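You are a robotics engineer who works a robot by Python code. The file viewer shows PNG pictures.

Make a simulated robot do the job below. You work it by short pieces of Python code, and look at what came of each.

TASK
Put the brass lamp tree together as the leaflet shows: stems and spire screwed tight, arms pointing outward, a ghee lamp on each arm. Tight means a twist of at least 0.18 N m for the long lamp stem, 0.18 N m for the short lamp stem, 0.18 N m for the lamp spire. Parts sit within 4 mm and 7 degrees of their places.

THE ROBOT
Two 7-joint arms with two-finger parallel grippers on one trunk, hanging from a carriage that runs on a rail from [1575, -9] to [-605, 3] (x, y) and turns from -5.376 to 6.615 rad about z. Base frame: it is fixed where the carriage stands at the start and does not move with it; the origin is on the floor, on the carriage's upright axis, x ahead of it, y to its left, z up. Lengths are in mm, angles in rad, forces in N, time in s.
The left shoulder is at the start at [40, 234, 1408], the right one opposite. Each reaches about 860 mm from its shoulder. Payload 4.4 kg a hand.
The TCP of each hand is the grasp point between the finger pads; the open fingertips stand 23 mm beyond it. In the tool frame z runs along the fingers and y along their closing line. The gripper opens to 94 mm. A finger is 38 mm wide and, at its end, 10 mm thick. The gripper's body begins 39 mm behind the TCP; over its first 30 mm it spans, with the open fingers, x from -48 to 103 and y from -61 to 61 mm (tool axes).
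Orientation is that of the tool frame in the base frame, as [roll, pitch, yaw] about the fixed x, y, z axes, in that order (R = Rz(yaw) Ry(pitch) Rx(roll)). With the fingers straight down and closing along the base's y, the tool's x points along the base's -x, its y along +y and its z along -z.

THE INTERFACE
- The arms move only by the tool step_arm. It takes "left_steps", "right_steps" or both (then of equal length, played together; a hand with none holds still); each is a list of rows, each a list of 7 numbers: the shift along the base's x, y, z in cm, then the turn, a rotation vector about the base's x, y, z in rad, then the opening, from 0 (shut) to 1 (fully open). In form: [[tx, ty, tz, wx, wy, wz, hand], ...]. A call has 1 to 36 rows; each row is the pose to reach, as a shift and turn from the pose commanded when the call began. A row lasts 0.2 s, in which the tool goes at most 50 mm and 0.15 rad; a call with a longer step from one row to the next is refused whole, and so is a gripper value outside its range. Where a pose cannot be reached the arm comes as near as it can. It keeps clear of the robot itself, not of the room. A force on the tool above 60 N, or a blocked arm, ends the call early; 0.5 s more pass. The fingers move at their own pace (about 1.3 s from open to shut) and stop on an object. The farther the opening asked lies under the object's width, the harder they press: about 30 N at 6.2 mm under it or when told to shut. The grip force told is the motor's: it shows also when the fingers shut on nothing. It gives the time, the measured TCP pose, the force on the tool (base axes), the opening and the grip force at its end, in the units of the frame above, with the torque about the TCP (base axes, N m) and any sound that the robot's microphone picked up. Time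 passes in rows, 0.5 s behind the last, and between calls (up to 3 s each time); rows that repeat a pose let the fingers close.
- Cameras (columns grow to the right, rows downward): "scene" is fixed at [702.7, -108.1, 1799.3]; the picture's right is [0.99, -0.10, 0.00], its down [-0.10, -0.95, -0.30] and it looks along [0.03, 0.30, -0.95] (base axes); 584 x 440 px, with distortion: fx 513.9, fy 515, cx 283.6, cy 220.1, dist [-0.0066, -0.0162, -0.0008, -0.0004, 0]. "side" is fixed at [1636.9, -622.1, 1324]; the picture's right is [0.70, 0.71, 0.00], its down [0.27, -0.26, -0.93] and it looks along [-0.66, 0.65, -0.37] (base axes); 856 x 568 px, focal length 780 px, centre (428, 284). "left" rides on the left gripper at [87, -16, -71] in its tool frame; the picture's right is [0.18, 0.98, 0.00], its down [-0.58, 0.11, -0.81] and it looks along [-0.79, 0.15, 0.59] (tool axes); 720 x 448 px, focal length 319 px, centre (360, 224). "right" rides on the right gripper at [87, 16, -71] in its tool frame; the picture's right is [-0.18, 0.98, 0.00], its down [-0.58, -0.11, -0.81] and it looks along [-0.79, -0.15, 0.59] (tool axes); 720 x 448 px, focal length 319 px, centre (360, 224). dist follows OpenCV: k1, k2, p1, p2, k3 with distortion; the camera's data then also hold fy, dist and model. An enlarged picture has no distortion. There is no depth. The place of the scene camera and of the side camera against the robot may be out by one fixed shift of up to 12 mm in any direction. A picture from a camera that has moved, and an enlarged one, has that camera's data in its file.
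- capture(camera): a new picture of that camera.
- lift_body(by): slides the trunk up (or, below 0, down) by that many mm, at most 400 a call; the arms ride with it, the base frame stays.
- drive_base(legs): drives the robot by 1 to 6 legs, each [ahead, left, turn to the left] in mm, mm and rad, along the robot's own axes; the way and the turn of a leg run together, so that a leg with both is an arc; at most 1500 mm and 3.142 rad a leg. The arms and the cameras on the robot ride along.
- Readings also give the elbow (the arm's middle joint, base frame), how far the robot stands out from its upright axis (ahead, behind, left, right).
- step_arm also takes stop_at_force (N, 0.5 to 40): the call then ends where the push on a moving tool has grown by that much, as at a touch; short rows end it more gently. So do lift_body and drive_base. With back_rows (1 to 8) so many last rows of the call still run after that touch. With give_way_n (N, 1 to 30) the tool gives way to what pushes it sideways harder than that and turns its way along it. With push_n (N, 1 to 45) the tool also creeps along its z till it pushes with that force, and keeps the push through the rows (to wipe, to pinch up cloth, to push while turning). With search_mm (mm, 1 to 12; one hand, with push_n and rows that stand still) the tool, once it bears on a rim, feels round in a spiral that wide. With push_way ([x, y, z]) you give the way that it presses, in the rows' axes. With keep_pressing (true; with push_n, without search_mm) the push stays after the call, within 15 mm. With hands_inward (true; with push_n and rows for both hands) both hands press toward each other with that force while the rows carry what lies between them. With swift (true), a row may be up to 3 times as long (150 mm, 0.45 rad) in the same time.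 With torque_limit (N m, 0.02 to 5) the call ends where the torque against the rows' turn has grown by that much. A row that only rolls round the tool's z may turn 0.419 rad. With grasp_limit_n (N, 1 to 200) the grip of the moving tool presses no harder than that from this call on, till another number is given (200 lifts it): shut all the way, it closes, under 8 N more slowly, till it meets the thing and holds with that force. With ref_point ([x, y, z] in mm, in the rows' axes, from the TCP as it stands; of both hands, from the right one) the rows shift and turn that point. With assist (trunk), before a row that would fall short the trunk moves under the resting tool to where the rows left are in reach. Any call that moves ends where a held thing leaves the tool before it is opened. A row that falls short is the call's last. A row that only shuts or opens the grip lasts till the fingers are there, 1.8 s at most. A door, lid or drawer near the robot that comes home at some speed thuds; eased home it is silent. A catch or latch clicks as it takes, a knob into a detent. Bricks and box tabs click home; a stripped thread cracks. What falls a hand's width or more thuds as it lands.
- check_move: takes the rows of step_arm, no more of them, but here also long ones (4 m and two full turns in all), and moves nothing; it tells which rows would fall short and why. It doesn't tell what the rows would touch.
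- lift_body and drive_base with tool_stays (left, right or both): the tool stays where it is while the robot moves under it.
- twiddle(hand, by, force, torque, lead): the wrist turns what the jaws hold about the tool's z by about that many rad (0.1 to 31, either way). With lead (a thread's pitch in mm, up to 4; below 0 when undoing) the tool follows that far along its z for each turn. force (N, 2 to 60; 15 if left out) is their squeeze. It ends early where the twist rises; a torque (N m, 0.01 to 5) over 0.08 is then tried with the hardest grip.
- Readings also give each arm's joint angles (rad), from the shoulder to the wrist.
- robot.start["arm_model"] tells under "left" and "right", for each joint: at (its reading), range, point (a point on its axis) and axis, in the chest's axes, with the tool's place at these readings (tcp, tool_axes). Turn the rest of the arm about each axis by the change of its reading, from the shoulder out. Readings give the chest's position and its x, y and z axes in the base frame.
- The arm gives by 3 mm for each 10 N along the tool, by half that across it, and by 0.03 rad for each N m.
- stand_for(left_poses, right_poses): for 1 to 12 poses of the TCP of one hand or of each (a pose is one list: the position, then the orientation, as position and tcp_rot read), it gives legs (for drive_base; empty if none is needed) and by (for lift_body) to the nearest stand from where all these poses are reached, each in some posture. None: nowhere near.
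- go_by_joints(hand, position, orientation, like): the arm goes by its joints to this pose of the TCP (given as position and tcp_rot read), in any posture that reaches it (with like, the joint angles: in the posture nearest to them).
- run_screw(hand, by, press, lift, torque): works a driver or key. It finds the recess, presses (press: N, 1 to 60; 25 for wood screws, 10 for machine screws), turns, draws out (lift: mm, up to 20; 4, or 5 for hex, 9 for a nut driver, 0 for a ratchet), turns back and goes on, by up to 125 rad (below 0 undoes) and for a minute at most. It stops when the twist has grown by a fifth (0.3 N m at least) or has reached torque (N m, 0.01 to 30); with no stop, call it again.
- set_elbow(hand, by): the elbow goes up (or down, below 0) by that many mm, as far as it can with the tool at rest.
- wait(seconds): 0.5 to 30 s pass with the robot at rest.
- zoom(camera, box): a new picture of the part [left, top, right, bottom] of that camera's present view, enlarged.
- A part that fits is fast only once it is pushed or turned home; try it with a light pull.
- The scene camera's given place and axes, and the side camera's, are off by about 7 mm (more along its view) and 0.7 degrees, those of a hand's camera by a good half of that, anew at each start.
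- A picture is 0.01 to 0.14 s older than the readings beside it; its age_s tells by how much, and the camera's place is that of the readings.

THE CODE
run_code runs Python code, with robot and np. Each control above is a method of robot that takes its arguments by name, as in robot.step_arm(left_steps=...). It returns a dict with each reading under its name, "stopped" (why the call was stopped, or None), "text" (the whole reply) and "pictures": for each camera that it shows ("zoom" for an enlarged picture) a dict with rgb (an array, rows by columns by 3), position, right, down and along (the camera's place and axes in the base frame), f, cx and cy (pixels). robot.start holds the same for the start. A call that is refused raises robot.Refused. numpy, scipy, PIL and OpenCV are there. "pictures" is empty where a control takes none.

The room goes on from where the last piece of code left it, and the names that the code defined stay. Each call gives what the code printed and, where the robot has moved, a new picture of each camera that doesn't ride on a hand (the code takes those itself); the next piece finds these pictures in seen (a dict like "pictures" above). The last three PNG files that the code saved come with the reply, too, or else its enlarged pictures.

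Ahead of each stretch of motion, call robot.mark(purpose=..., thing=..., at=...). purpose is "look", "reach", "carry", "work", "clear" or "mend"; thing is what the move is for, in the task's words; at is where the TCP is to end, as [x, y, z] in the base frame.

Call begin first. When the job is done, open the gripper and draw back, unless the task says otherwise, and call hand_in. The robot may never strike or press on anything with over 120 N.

Request:
begin()

```text
The code runs in /workdir/runs/start0.
t: 0.0
left_position: [400.6, 331.2, 984.5]
left_tcp_rot: [-3.141, 0.001, 3.141]
left_force: [1.0, -0.3, -0.2]
left_torque: [-0.03, 0.01, 0.0]
left_gripper_width: 93.9
left_gripper_force: 0.1
left_joint angles: [0.073, 0.562, -0.206, 1.913, 0.586, -1.822, 0.361]
left_elbow: [95.4, 430.0, 1091.1]
right_position: [562.5, -60.2, 1075.3]
right_tcp_rot: [-3.141, 0.0, -3.141]
right_force: [0.2, -0.4, -0.3]
right_torque: [0.0, -0.03, 0.04]
right_gripper_width: 94.2
right_gripper_force: 0.0
right_joint angles: [0.88, 0.222, -0.949, 1.401, 0.813, -1.798, 0.871]
right_elbow: [335.3, -292.7, 1184.5]
trunk travel left (down, up): [-545.0, 225.0]
robot x, y, heading: [-0.4, 0.6, 0.004]
stands out: [616.0, 94.0, 507.0, 373.0]
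chest position: [-1.0, -0.7, 1407.5]
chest axes: [[1.0, 0.0, 0.0], [0.0, 1.0, 0.0], [0.0, 0.0, 1.0]]
at 0 s; pictures: scene, side
```

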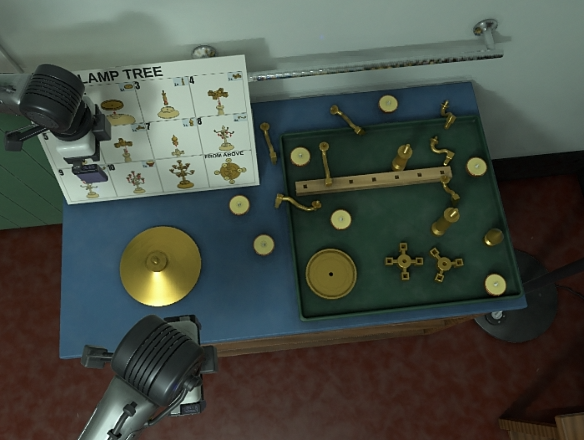

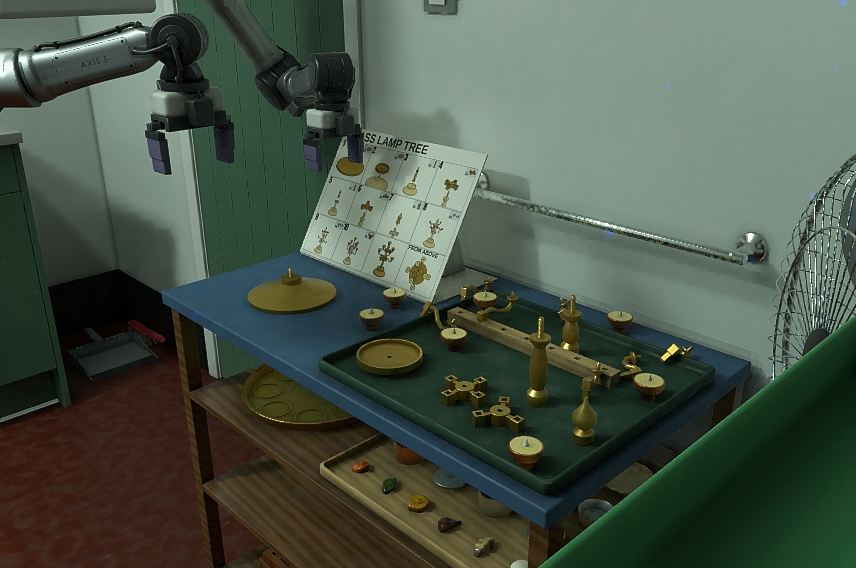

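```python
from PIL import Image
import json
def save(p,name):
    Image.fromarray(np.asarray(p['rgb']).astype('uint8')).save(name)
r=robot.zoom(camera='side',box=[295,120,495,310]); p=r['pictures']['zoom']; save(p,'a.png'); print(p['rgb'].shape,{k:v for k,v in p.items() if k!='rgb'})
r=robot.zoom(camera='scene',box=[40,50,270,210]); p=r['pictures']['zoom']; save(p,'b.png'); print(p['rgb'].shape)
r=robot.capture(camera='left'); print(r['pictures'].keys()); save(r['pictures']['left'],'c.png')
print(robot.start.keys())
print(robot.start['arm_model'])
```

```text
(568, 856, 3) {'position': array([1636.9, -622.1, 1324. ]), 'right': array([0.7009, 0.7132, 0.    ]), 'down': array([ 0.2654, -0.2608, -0.9282]), 'along': array([-0.662 ,  0.6506, -0.3721]), 'f': 2332.6, 'cx': 526.7, 'cy': 490.3, 'age_s': 0.029}
(443, 584, 3)
dict_keys(['left'])
dict_keys(['stopped', 'text', 't', 'left_position', 'left_tcp_rot', 'left_force', 'left_torque', 'left_gripper_width', 'left_gripper_force', 'left_joint angles', 'left_elbow', 'right_position', 'right_tcp_rot', 'right_force', 'right_torque', 'right_gripper_width', 'right_gripper_force', 'right_joint angles', 'right_elbow', 'trunk travel left (down, up)', 'robot x, y, heading', 'stands out', 'chest position', 'chest axes', 'pictures', 'arm_model'])
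{'left': {'at': [0.07348, 0.56252, -0.20612, 1.91306, 0.58591, -1.82195, 0.36093], 'range': [[-1.15192, 2.96706], [-0.40143, 2.56563], [-2.56563, 2.56563], [0.03491, 2.51327], [-2.86234, 2.86234], [-2.00713, 2.00713], [-3.00197, 3.00197]], 'point': [[40.0, 161.4, 0.0], [40.0, 234.3, 0.0], [47.0, 294.3, -94.8], [94.0, 428.7, -317.1], [200.6, 406.9, -316.5], [401.2, 331.2, -261.5], [401.2, 331.2, -316.5]], 'axis': [[0.0, -1.0, 0.0], [0.9973, 0.0, 0.0734], [-0.0621, -0.5333, 0.8437], [-0.1658, -0.828, -0.5356], [-0.9063, 0.342, -0.2482], [-0.3531, -0.9356, 0.0001], [0.0002, 0.0, 1.0]], 'slides': [False, False, False, False, False, False, False], 'tcp': [401.1, 331.2, -423.5], 'tool_axes': [[-1.0, -0.0001, 0.0002], [-0.0001, 1.0, 0.0], [-0.0002, 0.0, -1.0]]}, 'right': {'at': [0.87895, 0.22078, -0.95033, 1.40202, 0.81263, -1.79751, 0.87144], 'range': [[-1.15192, 2.96706], [-0.40143, 2.56563], [-2.56563, 2.56563], [0.03491, 2.51327], [-2.86234, 2.86234], [-2.00713, 2.00713], [-3.00197, 3.00197]], 'point': [[40.0, -161.4, 0.0], [40.0, -234.4, 0.0], [124.4, -259.0, -69.9], [337.3, -291.5, -222.7], [423.1, -224.8, -220.2], [561.9, -59.7, -170.4], [561.9, -59.7, -225.4]], 'axis': [[0.0, -1.0, 0.0], [-0.638, 0.0, -0.7701], [0.7514, -0.219, -0.6225], [0.421, -0.5673, 0.7078], [0.6271, 0.7458, 0.2248], [0.7653, -0.6437, 0.0003], [0.0003, -0.0002, -1.0]], 'slides': [False, False, False, False, False, False, False], 'tcp': [561.9, -59.7, -332.4], 'tool_axes': [[-1.0, -0.0002, -0.0003], [-0.0002, 1.0, -0.0002], [0.0003, -0.0002, -1.0]]}}
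at 0 s; pictures: a.png, b.png, c.png
```

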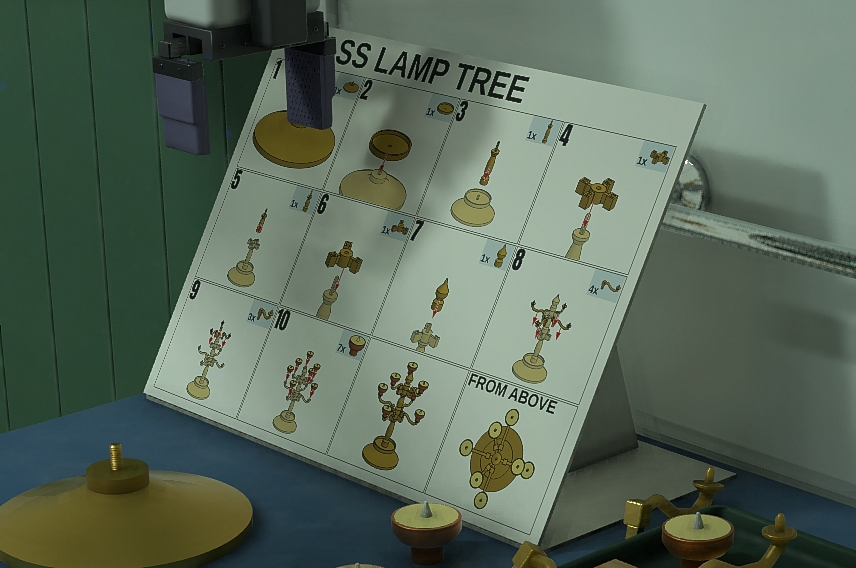

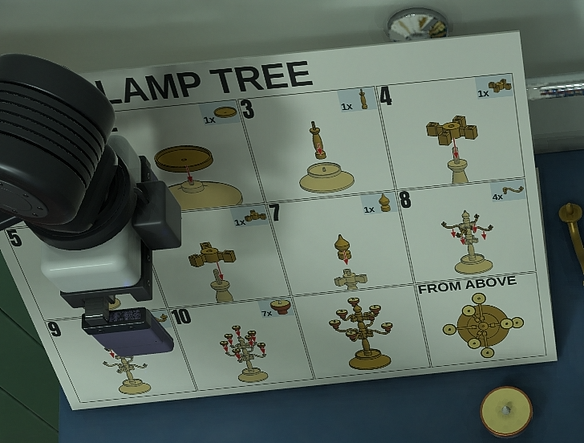

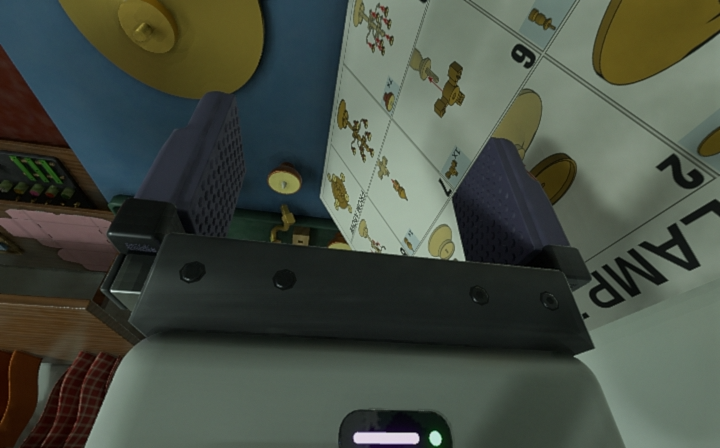

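```python
def Z(cam,box,name=None):
    p=robot.zoom(camera=cam,box=box)['pictures']['zoom']
    if name: save(p,name)
    return p
Z('side',[340,145,430,205],'a.png');Z('side',[400,165,490,245],'b.png');Z('side',[370,225,450,300],'c.png')
```

```text
at 0 s; pictures: a.png, b.png, c.png
```

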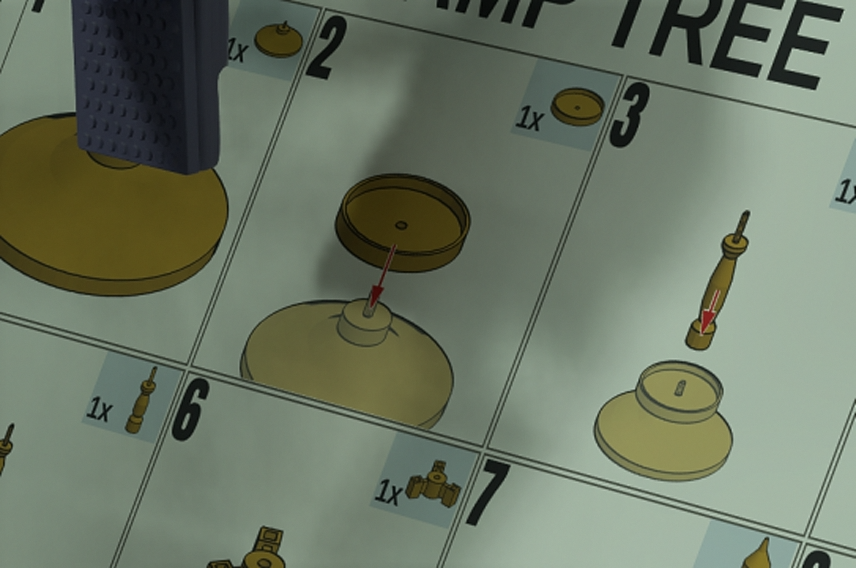

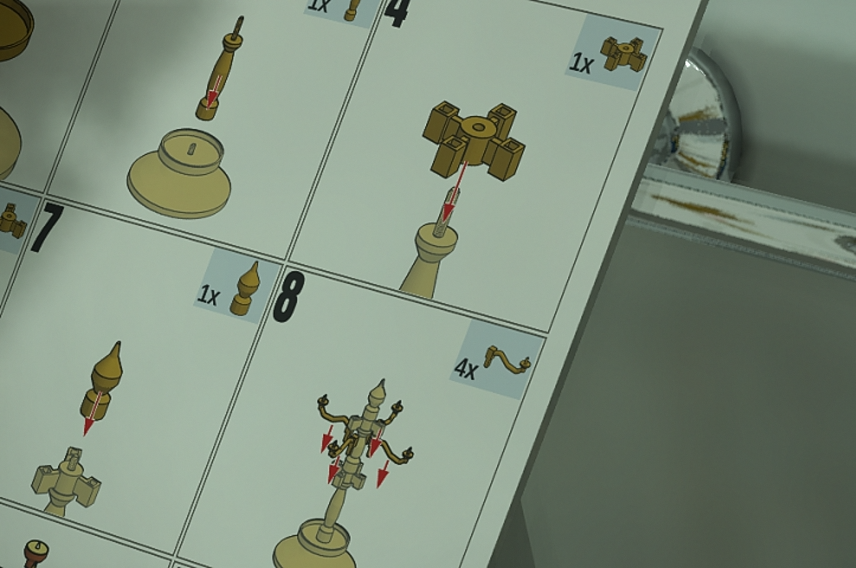

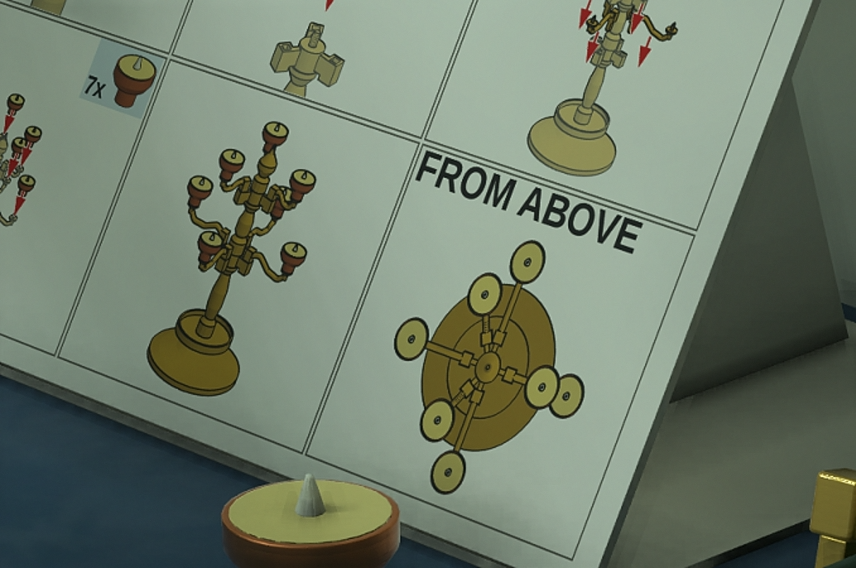

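```python
Z('scene',[200,145,260,192],'a.png');Z('scene',[155,150,215,197],'b.png');Z('scene',[195,110,255,157],'c.png')
```

```text
at 0 s; pictures: a.png, b.png, c.png
```

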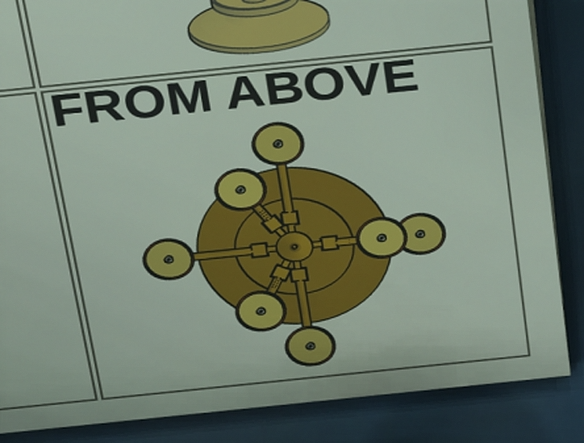

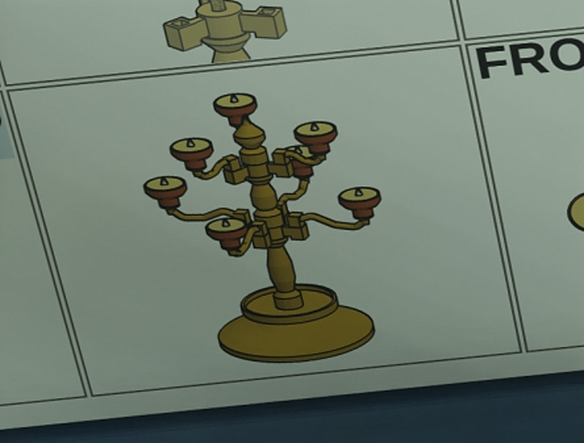

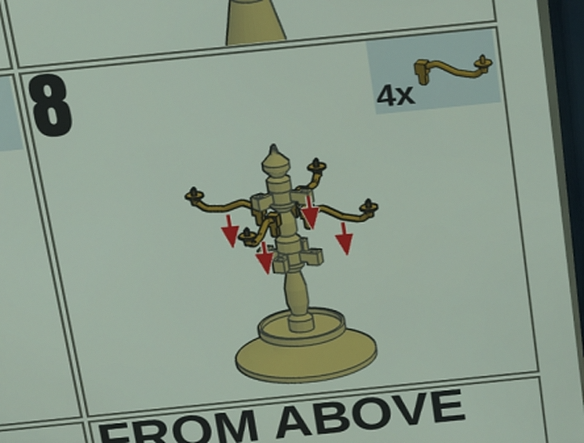

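```python
Z('scene',[220,85,400,230],'a.png');Z('scene',[365,85,535,215],'b.png');Z('scene',[360,195,530,325],'c.png')
```

```text
at 0 s; pictures: a.png, b.png, c.png
```

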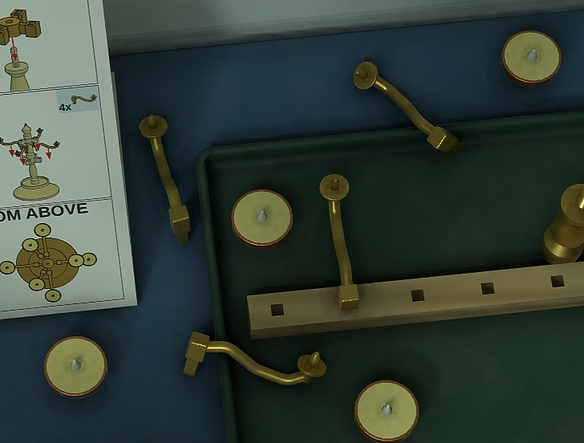

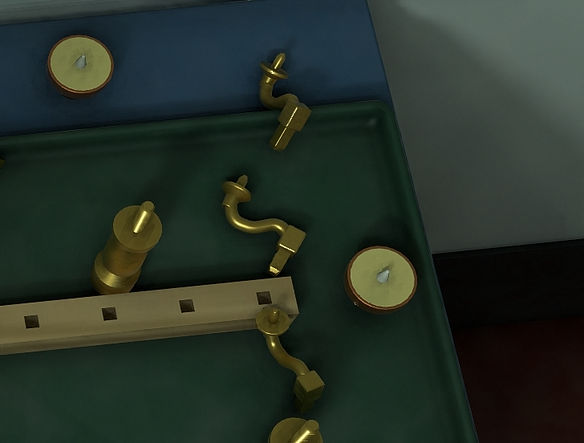

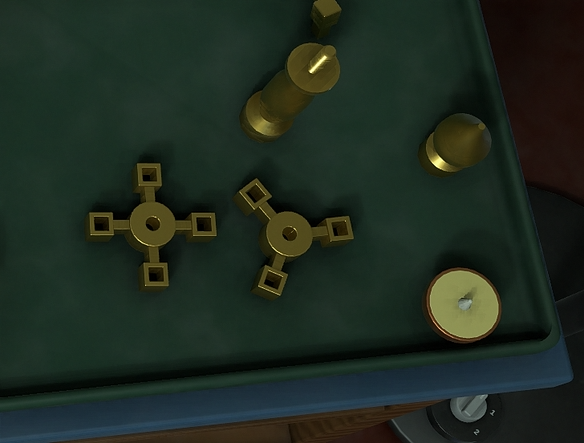

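```python
Z('side',[345,270,545,400],'a.png');Z('side',[520,280,720,410],'b.png');Z('side',[420,350,620,480],'c.png')
```

```text
at 0 s; pictures: a.png, b.png, c.png
```

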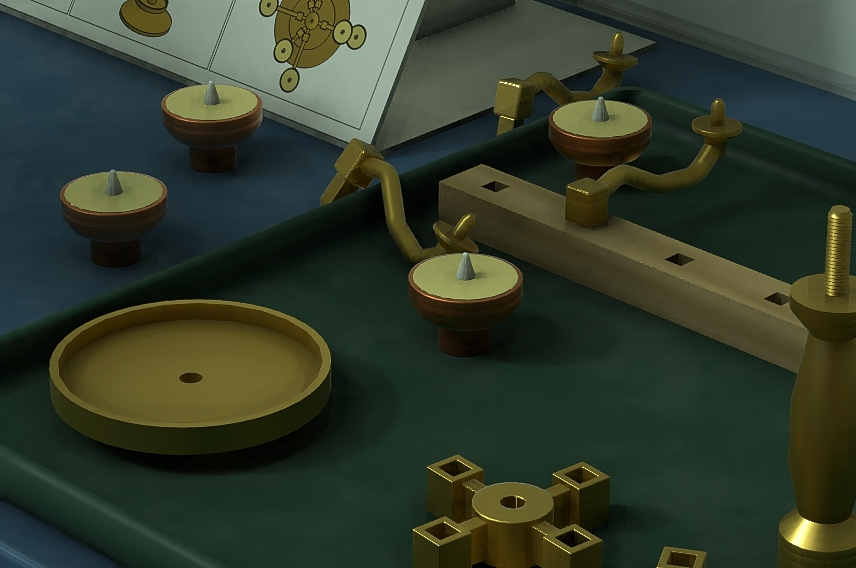

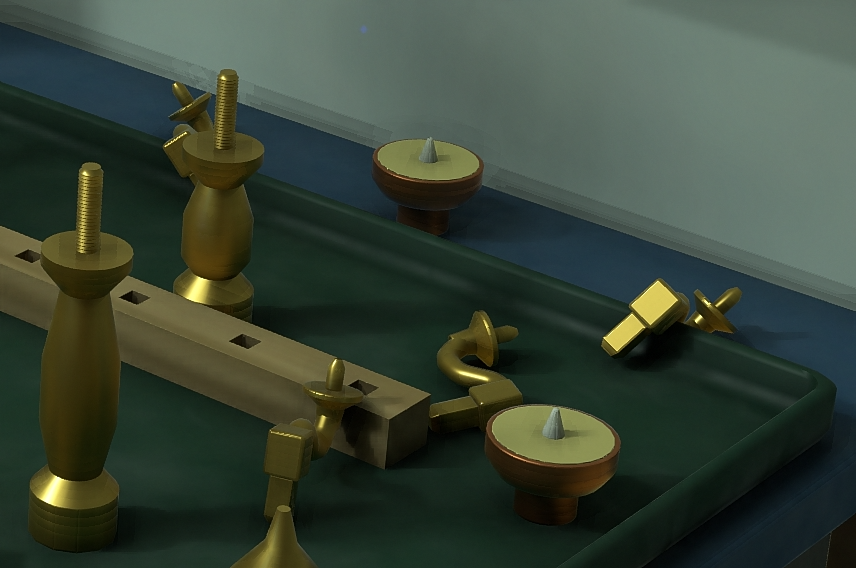

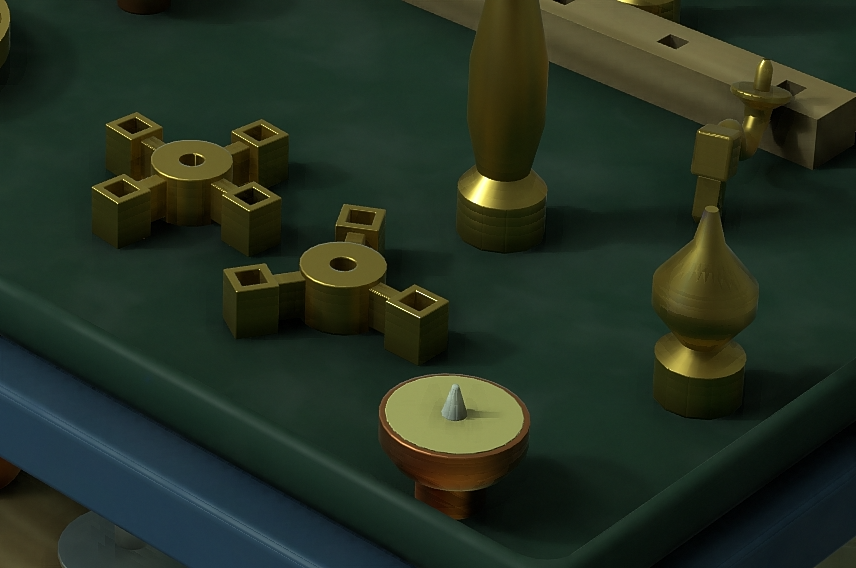

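```python
import cv2
from scipy.spatial.transform import Rotation as Rot
np.set_printoptions(precision=2,suppress=True,linewidth=160)
r=robot.capture(camera='right'); p=r['pictures']['right']; save(p,'a.png'); print({k:v for k,v in p.items() if k!='rgb'})
R0pic=p
L0pic=robot.capture(camera='left')['pictures']['left']
print({k:v for k,v in robot.start['pictures']['scene'].items() if k!='rgb'})
zs=Z('scene',[110,215,210,315],'b.png');print({k:v for k,v in zs.items() if k!='rgb'})
zd=Z('side',[240,250,345,325],'c.png');print({k:v for k,v in zd.items() if k!='rgb'})
```

```text
{'position': array([ 475. ,  -42.7, 1146.4]), 'right': array([ 0.18,  0.98, -0.  ]), 'down': array([ 0.58, -0.11,  0.81]), 'along': array([ 0.79, -0.15, -0.59]), 'f': 318.8, 'cx': 360.0, 'cy': 224.0, 'age_s': 0.034}
{'position': array([ 702.7, -108.1, 1799.3]), 'right': array([ 0.99, -0.1 ,  0.  ]), 'down': array([-0.1 , -0.95, -0.3 ]), 'along': array([ 0.03,  0.3 , -0.95]), 'f': 513.9, 'cx': 283.6, 'cy': 220.1, 'fy': 515.0, 'dist': array([-0.01, -0.02, -0.  , -0.  ,  0.  ]), 'model': 'radial', 'age_s': 0.031}
{'position': array([ 702.7, -108.1, 1799.3]), 'right': array([ 0.99, -0.1 ,  0.  ]), 'down': array([-0.1 , -0.95, -0.3 ]), 'along': array([ 0.03,  0.3 , -0.95]), 'f': 2276.0, 'cx': 839.6, 'cy': 22.5, 'age_s': 0.031}
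{'position': array([1636.9, -622.1, 1324. ]), 'right': array([0.7 , 0.71, 0.  ]), 'down': array([ 0.27, -0.26, -0.93]), 'along': array([-0.66,  0.65, -0.37]), 'f': 5909.3, 'cx': 1454.2, 'cy': 257.5, 'age_s': 0.029}
at 0 s; pictures: a.png, b.png, c.png
```

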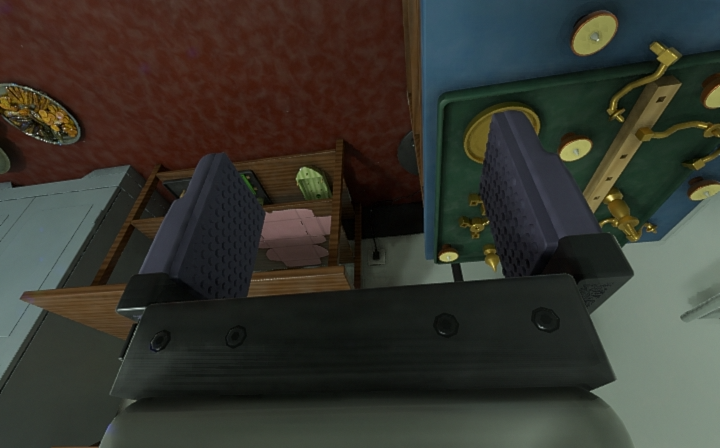

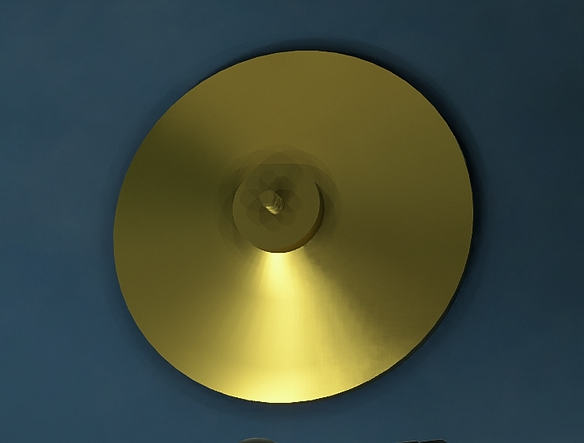

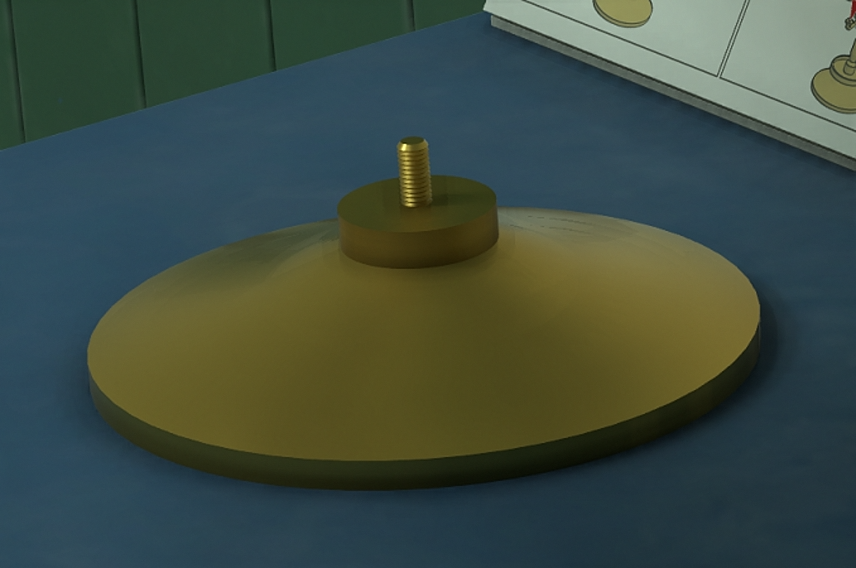

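```python
def axes(p): return np.array([p['right'],p['down'],p['along']],float)
def nrm(p,uv):
    u,v=uv
    x=(u-p['cx'])/p['f']; y=(v-p['cy'])/p.get('fy',p['f'])
    if 'dist' in p:
        K=np.eye(3); q=cv2.undistortPoints(np.array([[[x,y]]],float),K,np.array(p['dist'],float)); x,y=q[0,0]
    return np.array([x,y])
def ray(p,uv):
    n=nrm(p,uv); d=axes(p).T@np.array([n[0],n[1],1.]); return np.array(p['position'],float),d/np.linalg.norm(d)
def tri(*obs):
    A=np.zeros((3,3));b=np.zeros(3);rs=[]
    for p,uv in obs:
        o,d=ray(p,uv);M=np.eye(3)-np.outer(d,d);A+=M;b+=M@o;rs.append((o,M))
    X=np.linalg.solve(A,b); return X,[round(float(np.linalg.norm(M@(X-o))),2) for o,M in rs]
def proj(p,X):
    X=np.asarray(X,float); c=(X-np.array(p['position']))@axes(p).T
    x=c[...,0]/c[...,2];y=c[...,1]/c[...,2]
    if 'dist' in p:
        k1,k2,p1,p2,k3=p['dist'];r2=x*x+y*y;s=1+k1*r2+k2*r2**2+k3*r2**3
        x,y=x*s+2*p1*x*y+p2*(r2+2*x*x),y*s+p1*(r2+2*y*y)+2*p2*x*y
    return np.stack([x*p['f']+p['cx'],y*p.get('fy',p['f'])+p['cy']],-1)
def onz(p,uv,z):
    o,d=ray(p,uv); return o+d*(z-o[2])/d[2]
SC=robot.start['pictures']['scene'];SD=robot.start['pictures']['side']
print(repr(axes(SC).tolist()),axes(SC)@axes(SC).T)
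sa=Z('scene',[220,85,400,230]);sb=Z('scene',[365,85,535,215]);sc_=Z('scene',[360,195,530,325])
da=Z('side',[345,270,545,400]);db=Z('side',[520,280,720,410]);dc=Z('side',[420,350,620,480])
rough={
'stud':tri((zs,(270,200)),(zd,(412,141))),
'hub4':tri((sc_,(152,223)),(dc,(192,160))),
'hub3':tri((sc_,(289,233)),(dc,(343,264))),
'spire':tri((sc_,(482,126)),(dc,(712,209))),
'long':tri((sc_,(329,51)),(db,(91,166))),
'short':tri((sb,(148,207)),(db,(228,73))),
'L1':tri((sc_,(467,301)),(dc,(455,386))),
'L2':tri((sb,(386,270)),(db,(555,409))),
'L3':tri((sb,(82,58)),(db,(430,138))),
'L4':tri((sa,(262,213)),(da,(600,98))),
'L5':tri((sa,(388,408)),(da,(466,254))),
'L6':tri((sa,(74,363)),(da,(211,83))),
'L7':tri((SC,(263.5,244)),(da,(113,171))),
'dish':tri((SC,(331,273.5)),(da,(190,378))),
'A1pin':tri((sa,(335,179)),(da,(718,100))),
'A2pin':tri((sa,(151,118)),(da,(618,34))),
'A3pin':tri((sa,(317,354)),(da,(471,216))),
'A4pin':tri((sa,(360,70)),(db,(176,85))),
'A5pin':tri((sb,(282,56)),(db,(738,290))),
'A6pin':tri((sb,(245,177)),(db,(516,331))),
'A7pin':tri((sb,(277,310)),(db,(338,361))),
}
for k,v in rough.items(): print(k,v)
```

```text
[[0.9946, -0.1041, 0.0], [-0.0991, -0.9476, -0.3037], [0.0316, 0.3021, -0.9528]] [[ 1.  0. -0.]
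 [ 0.  1. -0.]
 [-0. -0.  1.]]
stud (array([474.81, 153.33, 804.49]), [2.76, 2.76])
hub4 (array([973.07, 104.86, 772.61]), [0.39, 0.39])
hub3 (array([1053.1 ,   89.6 ,  773.54]), [0.95, 0.95])
spire (array([1160.47,  130.74,  821.56]), [1.78, 1.78])
long (array([1055.98,  165.89,  888.07]), [1.12, 1.12])
short (array([999.72, 320.21, 857.75]), [0.52, 0.52])
L1 (array([1140.83,   35.1 ,  794.09]), [0.98, 0.98])
L2 (array([1159.28,  290.19,  793.96]), [1.53, 1.53])
L3 (array([998.85, 463.99, 786.8 ]), [0.45, 0.45])
L4 (array([787.6 , 354.63, 791.72]), [1.07, 1.07])
L5 (array([855.47, 202.83, 792.37]), [0.97, 0.97])
L6 (array([647.95, 260.57, 784.6 ]), [2.01, 2.01])
L7 (array([691.24, 168.43, 785.41]), [1.85, 1.85])
dish (array([821.25,  95.47, 766.86]), [0.13, 0.13])
A1pin (array([839.77, 369.39, 802.32]), [0.08, 0.08])
A2pin (array([717.56, 445.74, 775.85]), [1.52, 1.52])
A3pin (array([813.82, 250.13, 779.64]), [0.46, 0.46])
A4pin (array([873.17, 469.64, 770.77]), [0.83, 0.83])
A5pin (array([1136.2 ,  460.54,  769.76]), [0.31, 0.31])
A6pin (array([1094.69,  375.59,  768.18]), [0.62, 0.62])
A7pin (array([1087.07,  271.55,  791.68]), [1.55, 1.55])
at 0 s; pictures: 024_zoom.png, 025_zoom.png, 026_zoom.png
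```

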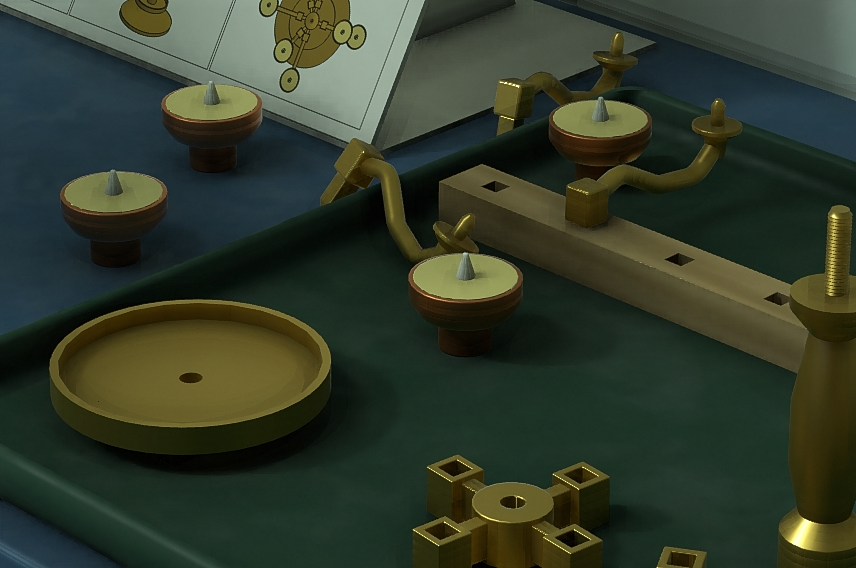

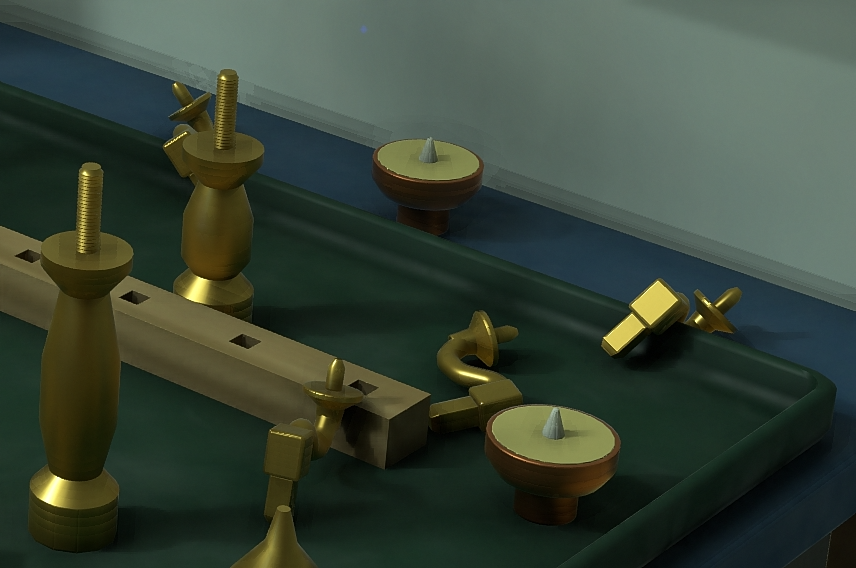

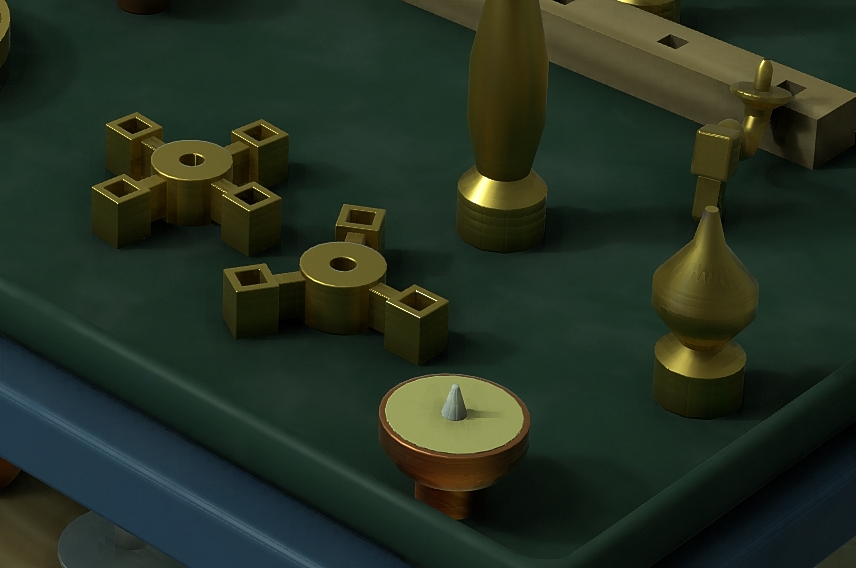

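```python
gR=Z('side',[110,5,290,185],'a.png');gL=Z('side',[250,40,400,185],'b.png');gRs=Z('scene',[70,305,240,435],'c.png')
for P in (gR,gL,gRs): print({k:v for k,v in P.items() if k in('f','cx','cy')})
print(proj(gR,robot.start['right_position']),proj(gL,robot.start['left_position']),proj(gRs,robot.start['right_position']))
```

```text
{'f': 2462.2, 'cx': 1147.5, 'cy': 880.4}
{'f': 3056.6, 'cx': 831.5, 'cy': 955.8}
{'f': 1739.3, 'cx': 728.8, 'cy': -287.0}
[405.7 457.5] [466.99 444.84] [369.87 181.17]
at 0 s; pictures: a.png, b.png, c.png
```

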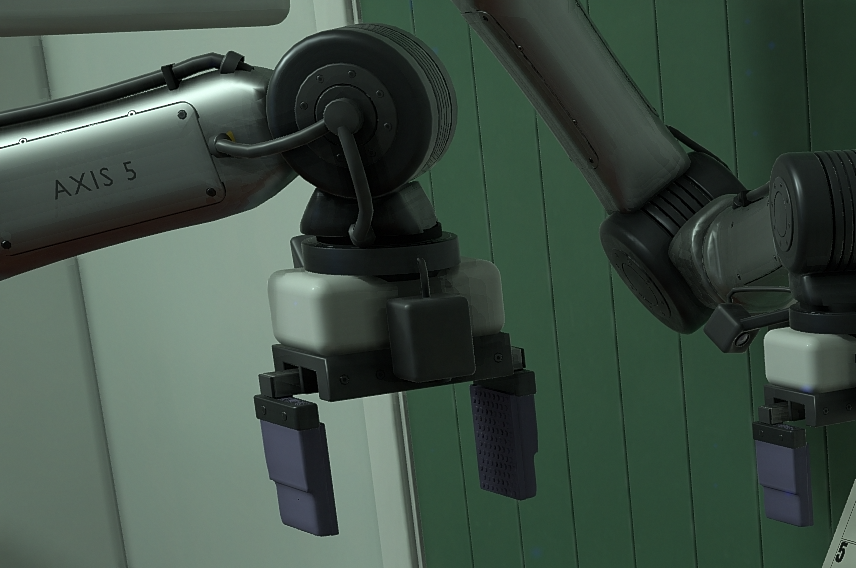

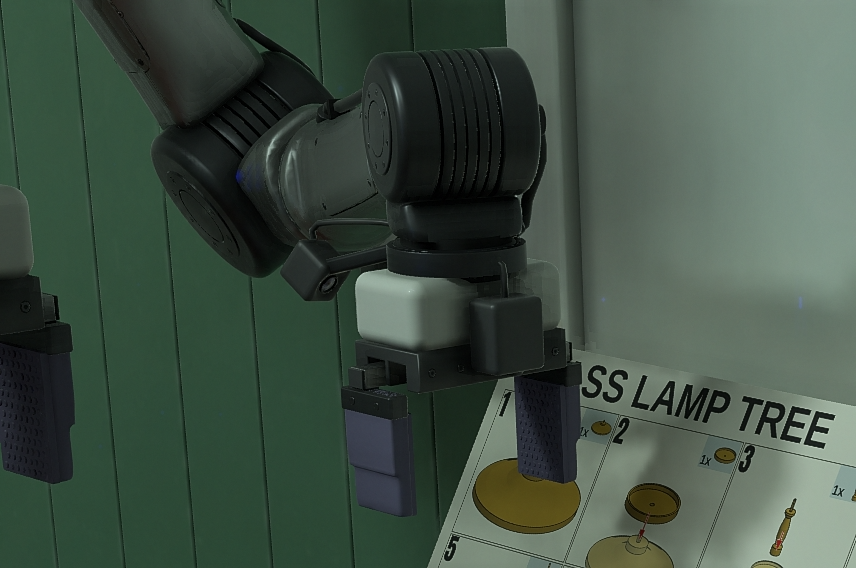

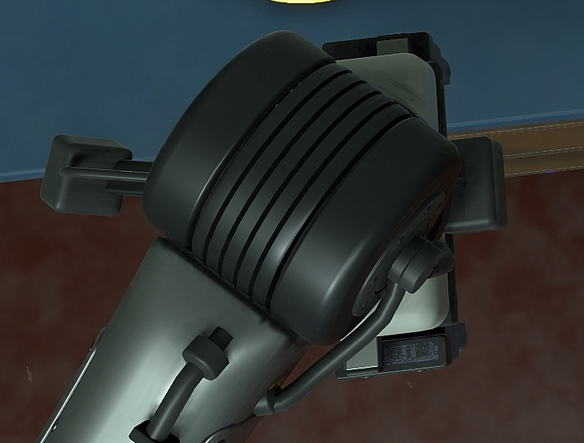

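```python
def Rm(rpy): return Rot.from_euler('xyz',rpy).as_matrix()
def boxedges(lo,hi):
    import itertools
    c=np.array(list(itertools.product(*zip(lo,hi))),float)
    return [(c[i],c[j]) for i in range(8) for j in range(i+1,8) if (np.abs(c[i]-c[j])>1e-9).sum()==1]
def img(p,gam=0.7): return (255*(np.asarray(p['rgb'])/255.)**gam).astype('uint8').copy()
def drawl(im,p,pts,col=(255,0,0),closed=False):
    uv=proj(p,np.array(pts)); cv2.polylines(im,[np.round((uv-0.5)*16).astype(np.int32)],closed,col,1,cv2.LINE_AA,4)
def drawgrip(im,p,pos,R,w):
    for s in(1,-1):
        for a,b in boxedges([-19,s*w/2,-25],[19,s*(w/2+10),23]): drawl(im,p,[pos+R@a,pos+R@b])
    for a,b in boxedges([-48,-61,-69],[103,61,-39]): drawl(im,p,[pos+R@a,pos+R@b],(0,255,0))
st=robot.start
gR2=Z('side',[140,100,245,180]);gL2=Z('side',[295,115,380,175])
for P,h,n in((gR2,'right','a.png'),(gL2,'left','b.png'),(R0pic,'right','c.png')):
    im=img(P); drawgrip(im,P,np.array(st[h+'_position']),Rm(st[h+'_tcp_rot']),94); Image.fromarray(im).save(n)
```

```text
at 0 s; pictures: a.png, b.png, c.png
```

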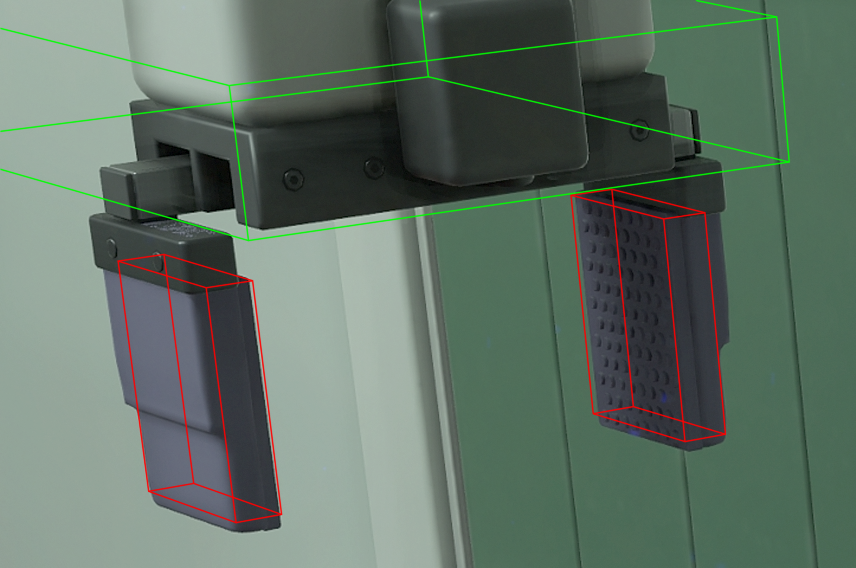

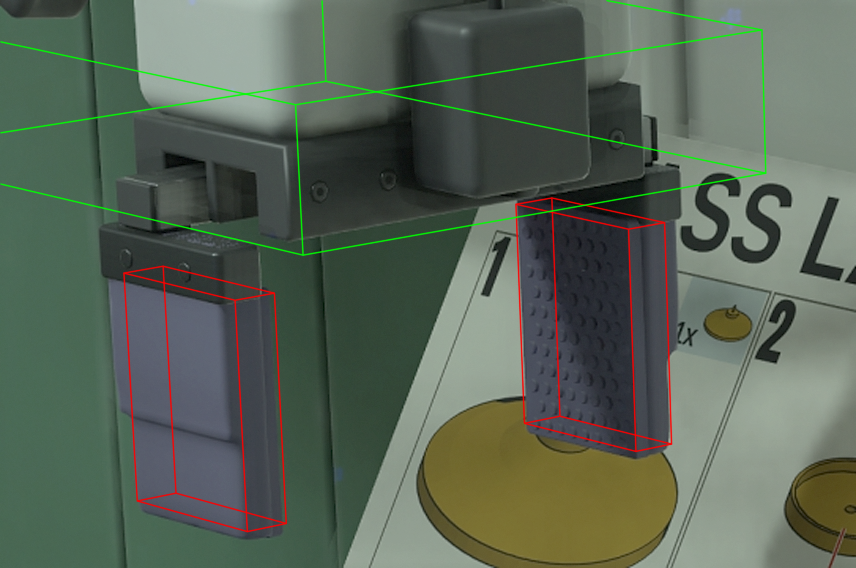

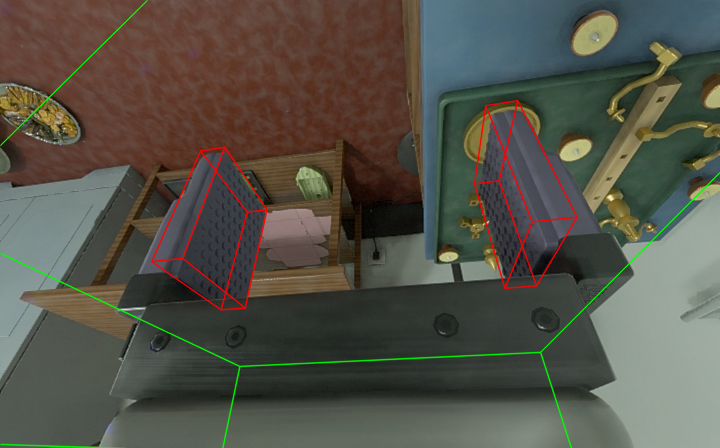

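```python
import time, os
t0=time.time()
q=Z('scene',[200,200,296,272]); print(q['rgb'].shape,q['f'],q['cx'],q['cy'],time.time()-t0)
q=Z('side',[400,300,540,392]); print(q['rgb'].shape,q['f'],q['cx'],q['cy'],time.time()-t0)
q=Z('left',[100,0,220,74]); print(q['rgb'].shape,q['f'],q['cx'],q['cy'],time.time()-t0)
print(os.cpu_count(), os.listdir('.'))
```

```text
(443, 584, 3) 3127.1 508.6 124.6 1.2924110889434814
(568, 856, 3) 4770.9 171.2 -95.1 2.5856471061706543
(448, 720, 3) 1912.8 1560.0 1344.0 3.3862853050231934
2 ['now.json', '.link', '.new', 'a.png', '.mark', 'c.png', '.shown', 'printed.txt', 'pics', 'b.png']
at 0 s; pictures: 032_zoom.png, 033_zoom.png, 034_zoom.png
```

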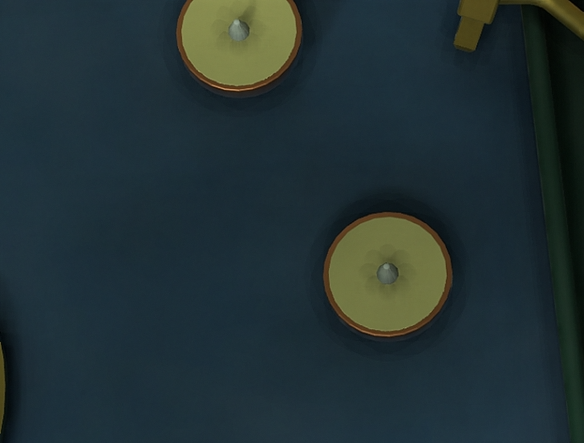

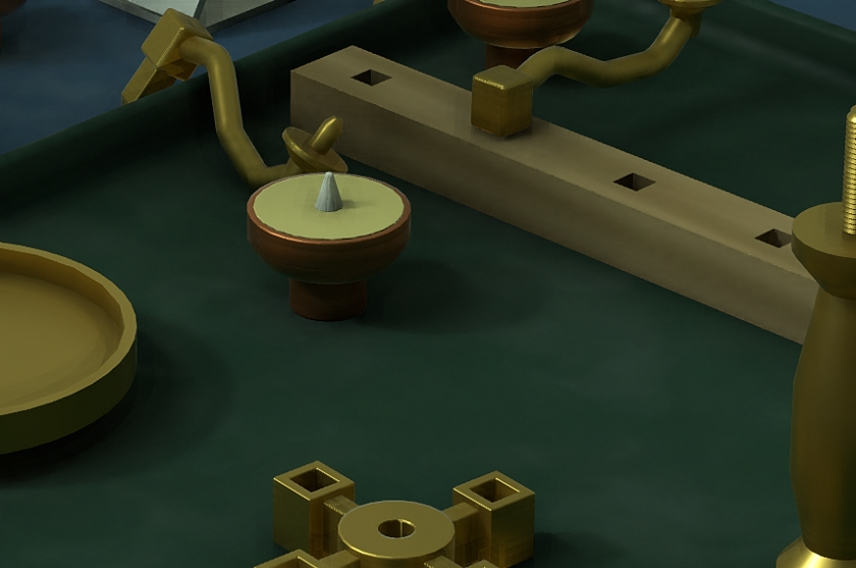

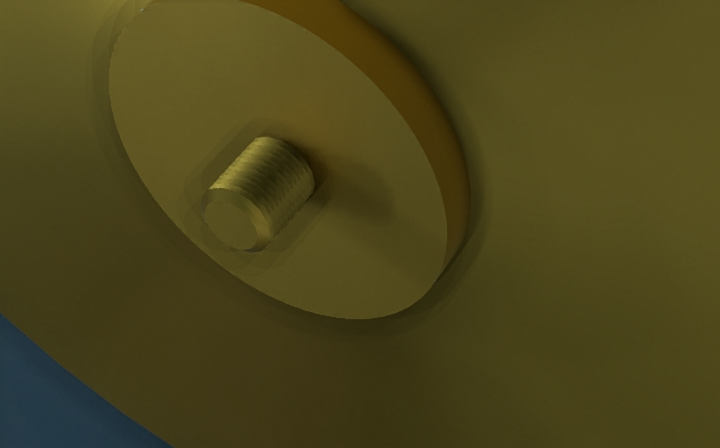

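```python
CAM={'scene':dict(W=584,H=440,f=513.9,cx=283.6,cy=220.1),'side':dict(W=856,H=568,f=780.,cx=428.,cy=284.),
     'left':dict(W=720,H=448,f=318.8,cx=360.,cy=224.),'right':dict(W=720,H=448,f=318.8,cx=360.,cy=224.)}
def mosaic(cam,box,s=6):
    c=CAM[cam]; tw=c['W']/s; th=c['H']/s
    l,t,r_,b=box; l=max(l,0);t=max(t,0);r_=min(r_,c['W']);b=min(b,c['H'])
    nx=max(1,int(np.ceil((r_-l-3)/(tw-3))));ny=max(1,int(np.ceil((b-t-3)/(th-3))))
    xs=np.linspace(l,r_-tw,nx) if nx>1 else [min(max((l+r_-tw)/2,0),c['W']-tw)]
    ys=np.linspace(t,b-th,ny) if ny>1 else [min(max((t+b-th)/2,0),c['H']-th)]
    F=c['f']*s; CX=(c['cx']-l)*s; CY=(c['cy']-t)*s
    W=int((r_-l)*s);H=int((b-t)*s); acc=np.zeros((H,W,3),np.float32);wt=np.zeros((H,W),np.float32)
    for y in ys:
        for x in xs:
            p=Z(cam,[float(x),float(y),float(x+tw),float(y+th)])
            k=F/p['f']; M=np.array([[k,0,CX-k*p['cx']+0.5*k-0.5],[0,k,CY-k*p['cy']+0.5*k-0.5]])
            a=np.asarray(p['rgb']).astype(np.float32);h,w=a.shape[:2]
            m=np.outer(np.minimum(np.arange(h)+1,h-np.arange(h)).clip(0,20),np.minimum(np.arange(w)+1,w-np.arange(w)).clip(0,20)).astype(np.float32)
            wm=cv2.warpAffine(m,M,(W,H)); acc+=cv2.warpAffine(a,M,(W,H),flags=cv2.INTER_CUBIC,borderMode=cv2.BORDER_REPLICATE)*wm[...,None]; wt+=wm
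    out={k:v for k,v in p.items() if k!='rgb'}; out.update(f=F,cx=CX,cy=CY,cam=cam,rgb=(acc/np.maximum(wt,1e-6)[...,None]).clip(0,255).astype('uint8'))
    return out
def tiny(): Image.new('RGB',(8,8)).save('t.png')
t0=time.time()
MS=mosaic('scene',[50,70,535,365]); print(time.time()-t0)
Image.fromarray(cv2.resize(img(MS),None,fx=1/2.5,fy=1/2.5,interpolation=cv2.INTER_AREA)).save('a.png')
```

```text
61.03583359718323
at 0 s; pictures: a.png
```

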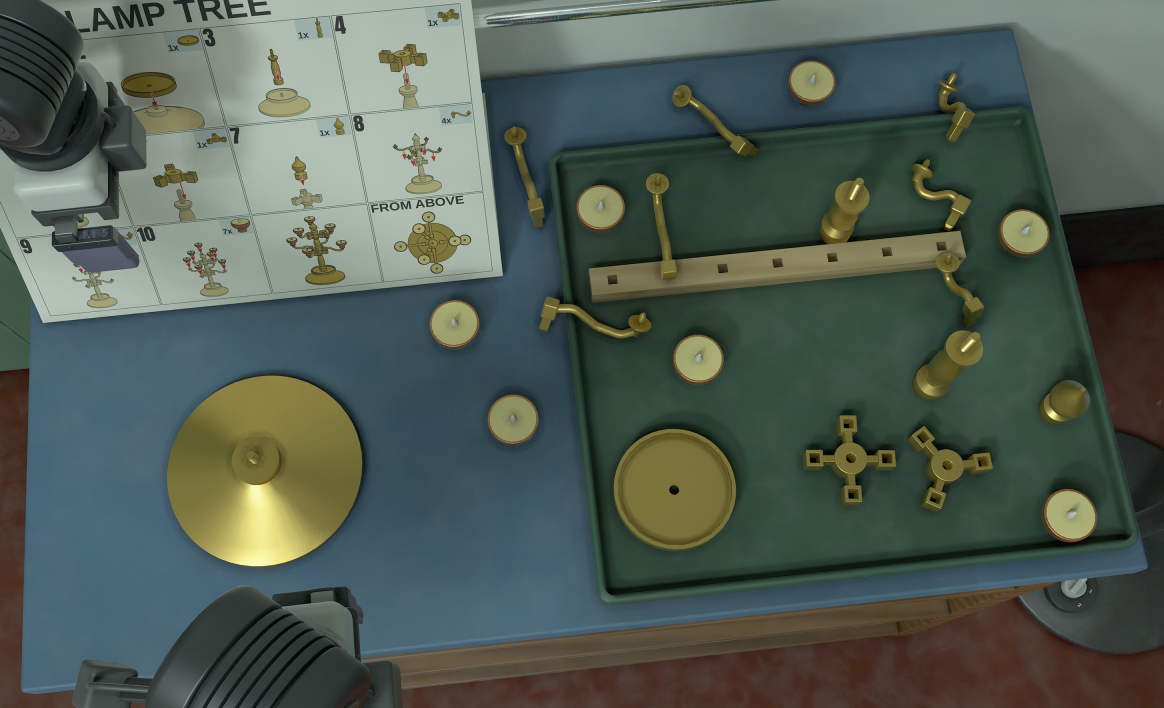

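```python
t0=time.time()
MD=mosaic('side',[150,130,760,530]); print(time.time()-t0)
ML=mosaic('left',[50,0,410,260],4); print(time.time()-t0)
MR=mosaic('right',[420,0,720,280],4); print(time.time()-t0)
Image.fromarray(cv2.resize(img(MD),None,fx=1/3,fy=1/3,interpolation=cv2.INTER_AREA)).save('a.png')
Image.fromarray(img(ML)).save('b.png');Image.fromarray(img(MR)).save('c.png')
import pickle; pickle.dump((MS,MD,ML,MR),open('m0.pkl','wb'))
```

```text
69.77120089530945
79.49096441268921
85.13881373405457
at 0 s; pictures: a.png, b.png, c.png
```

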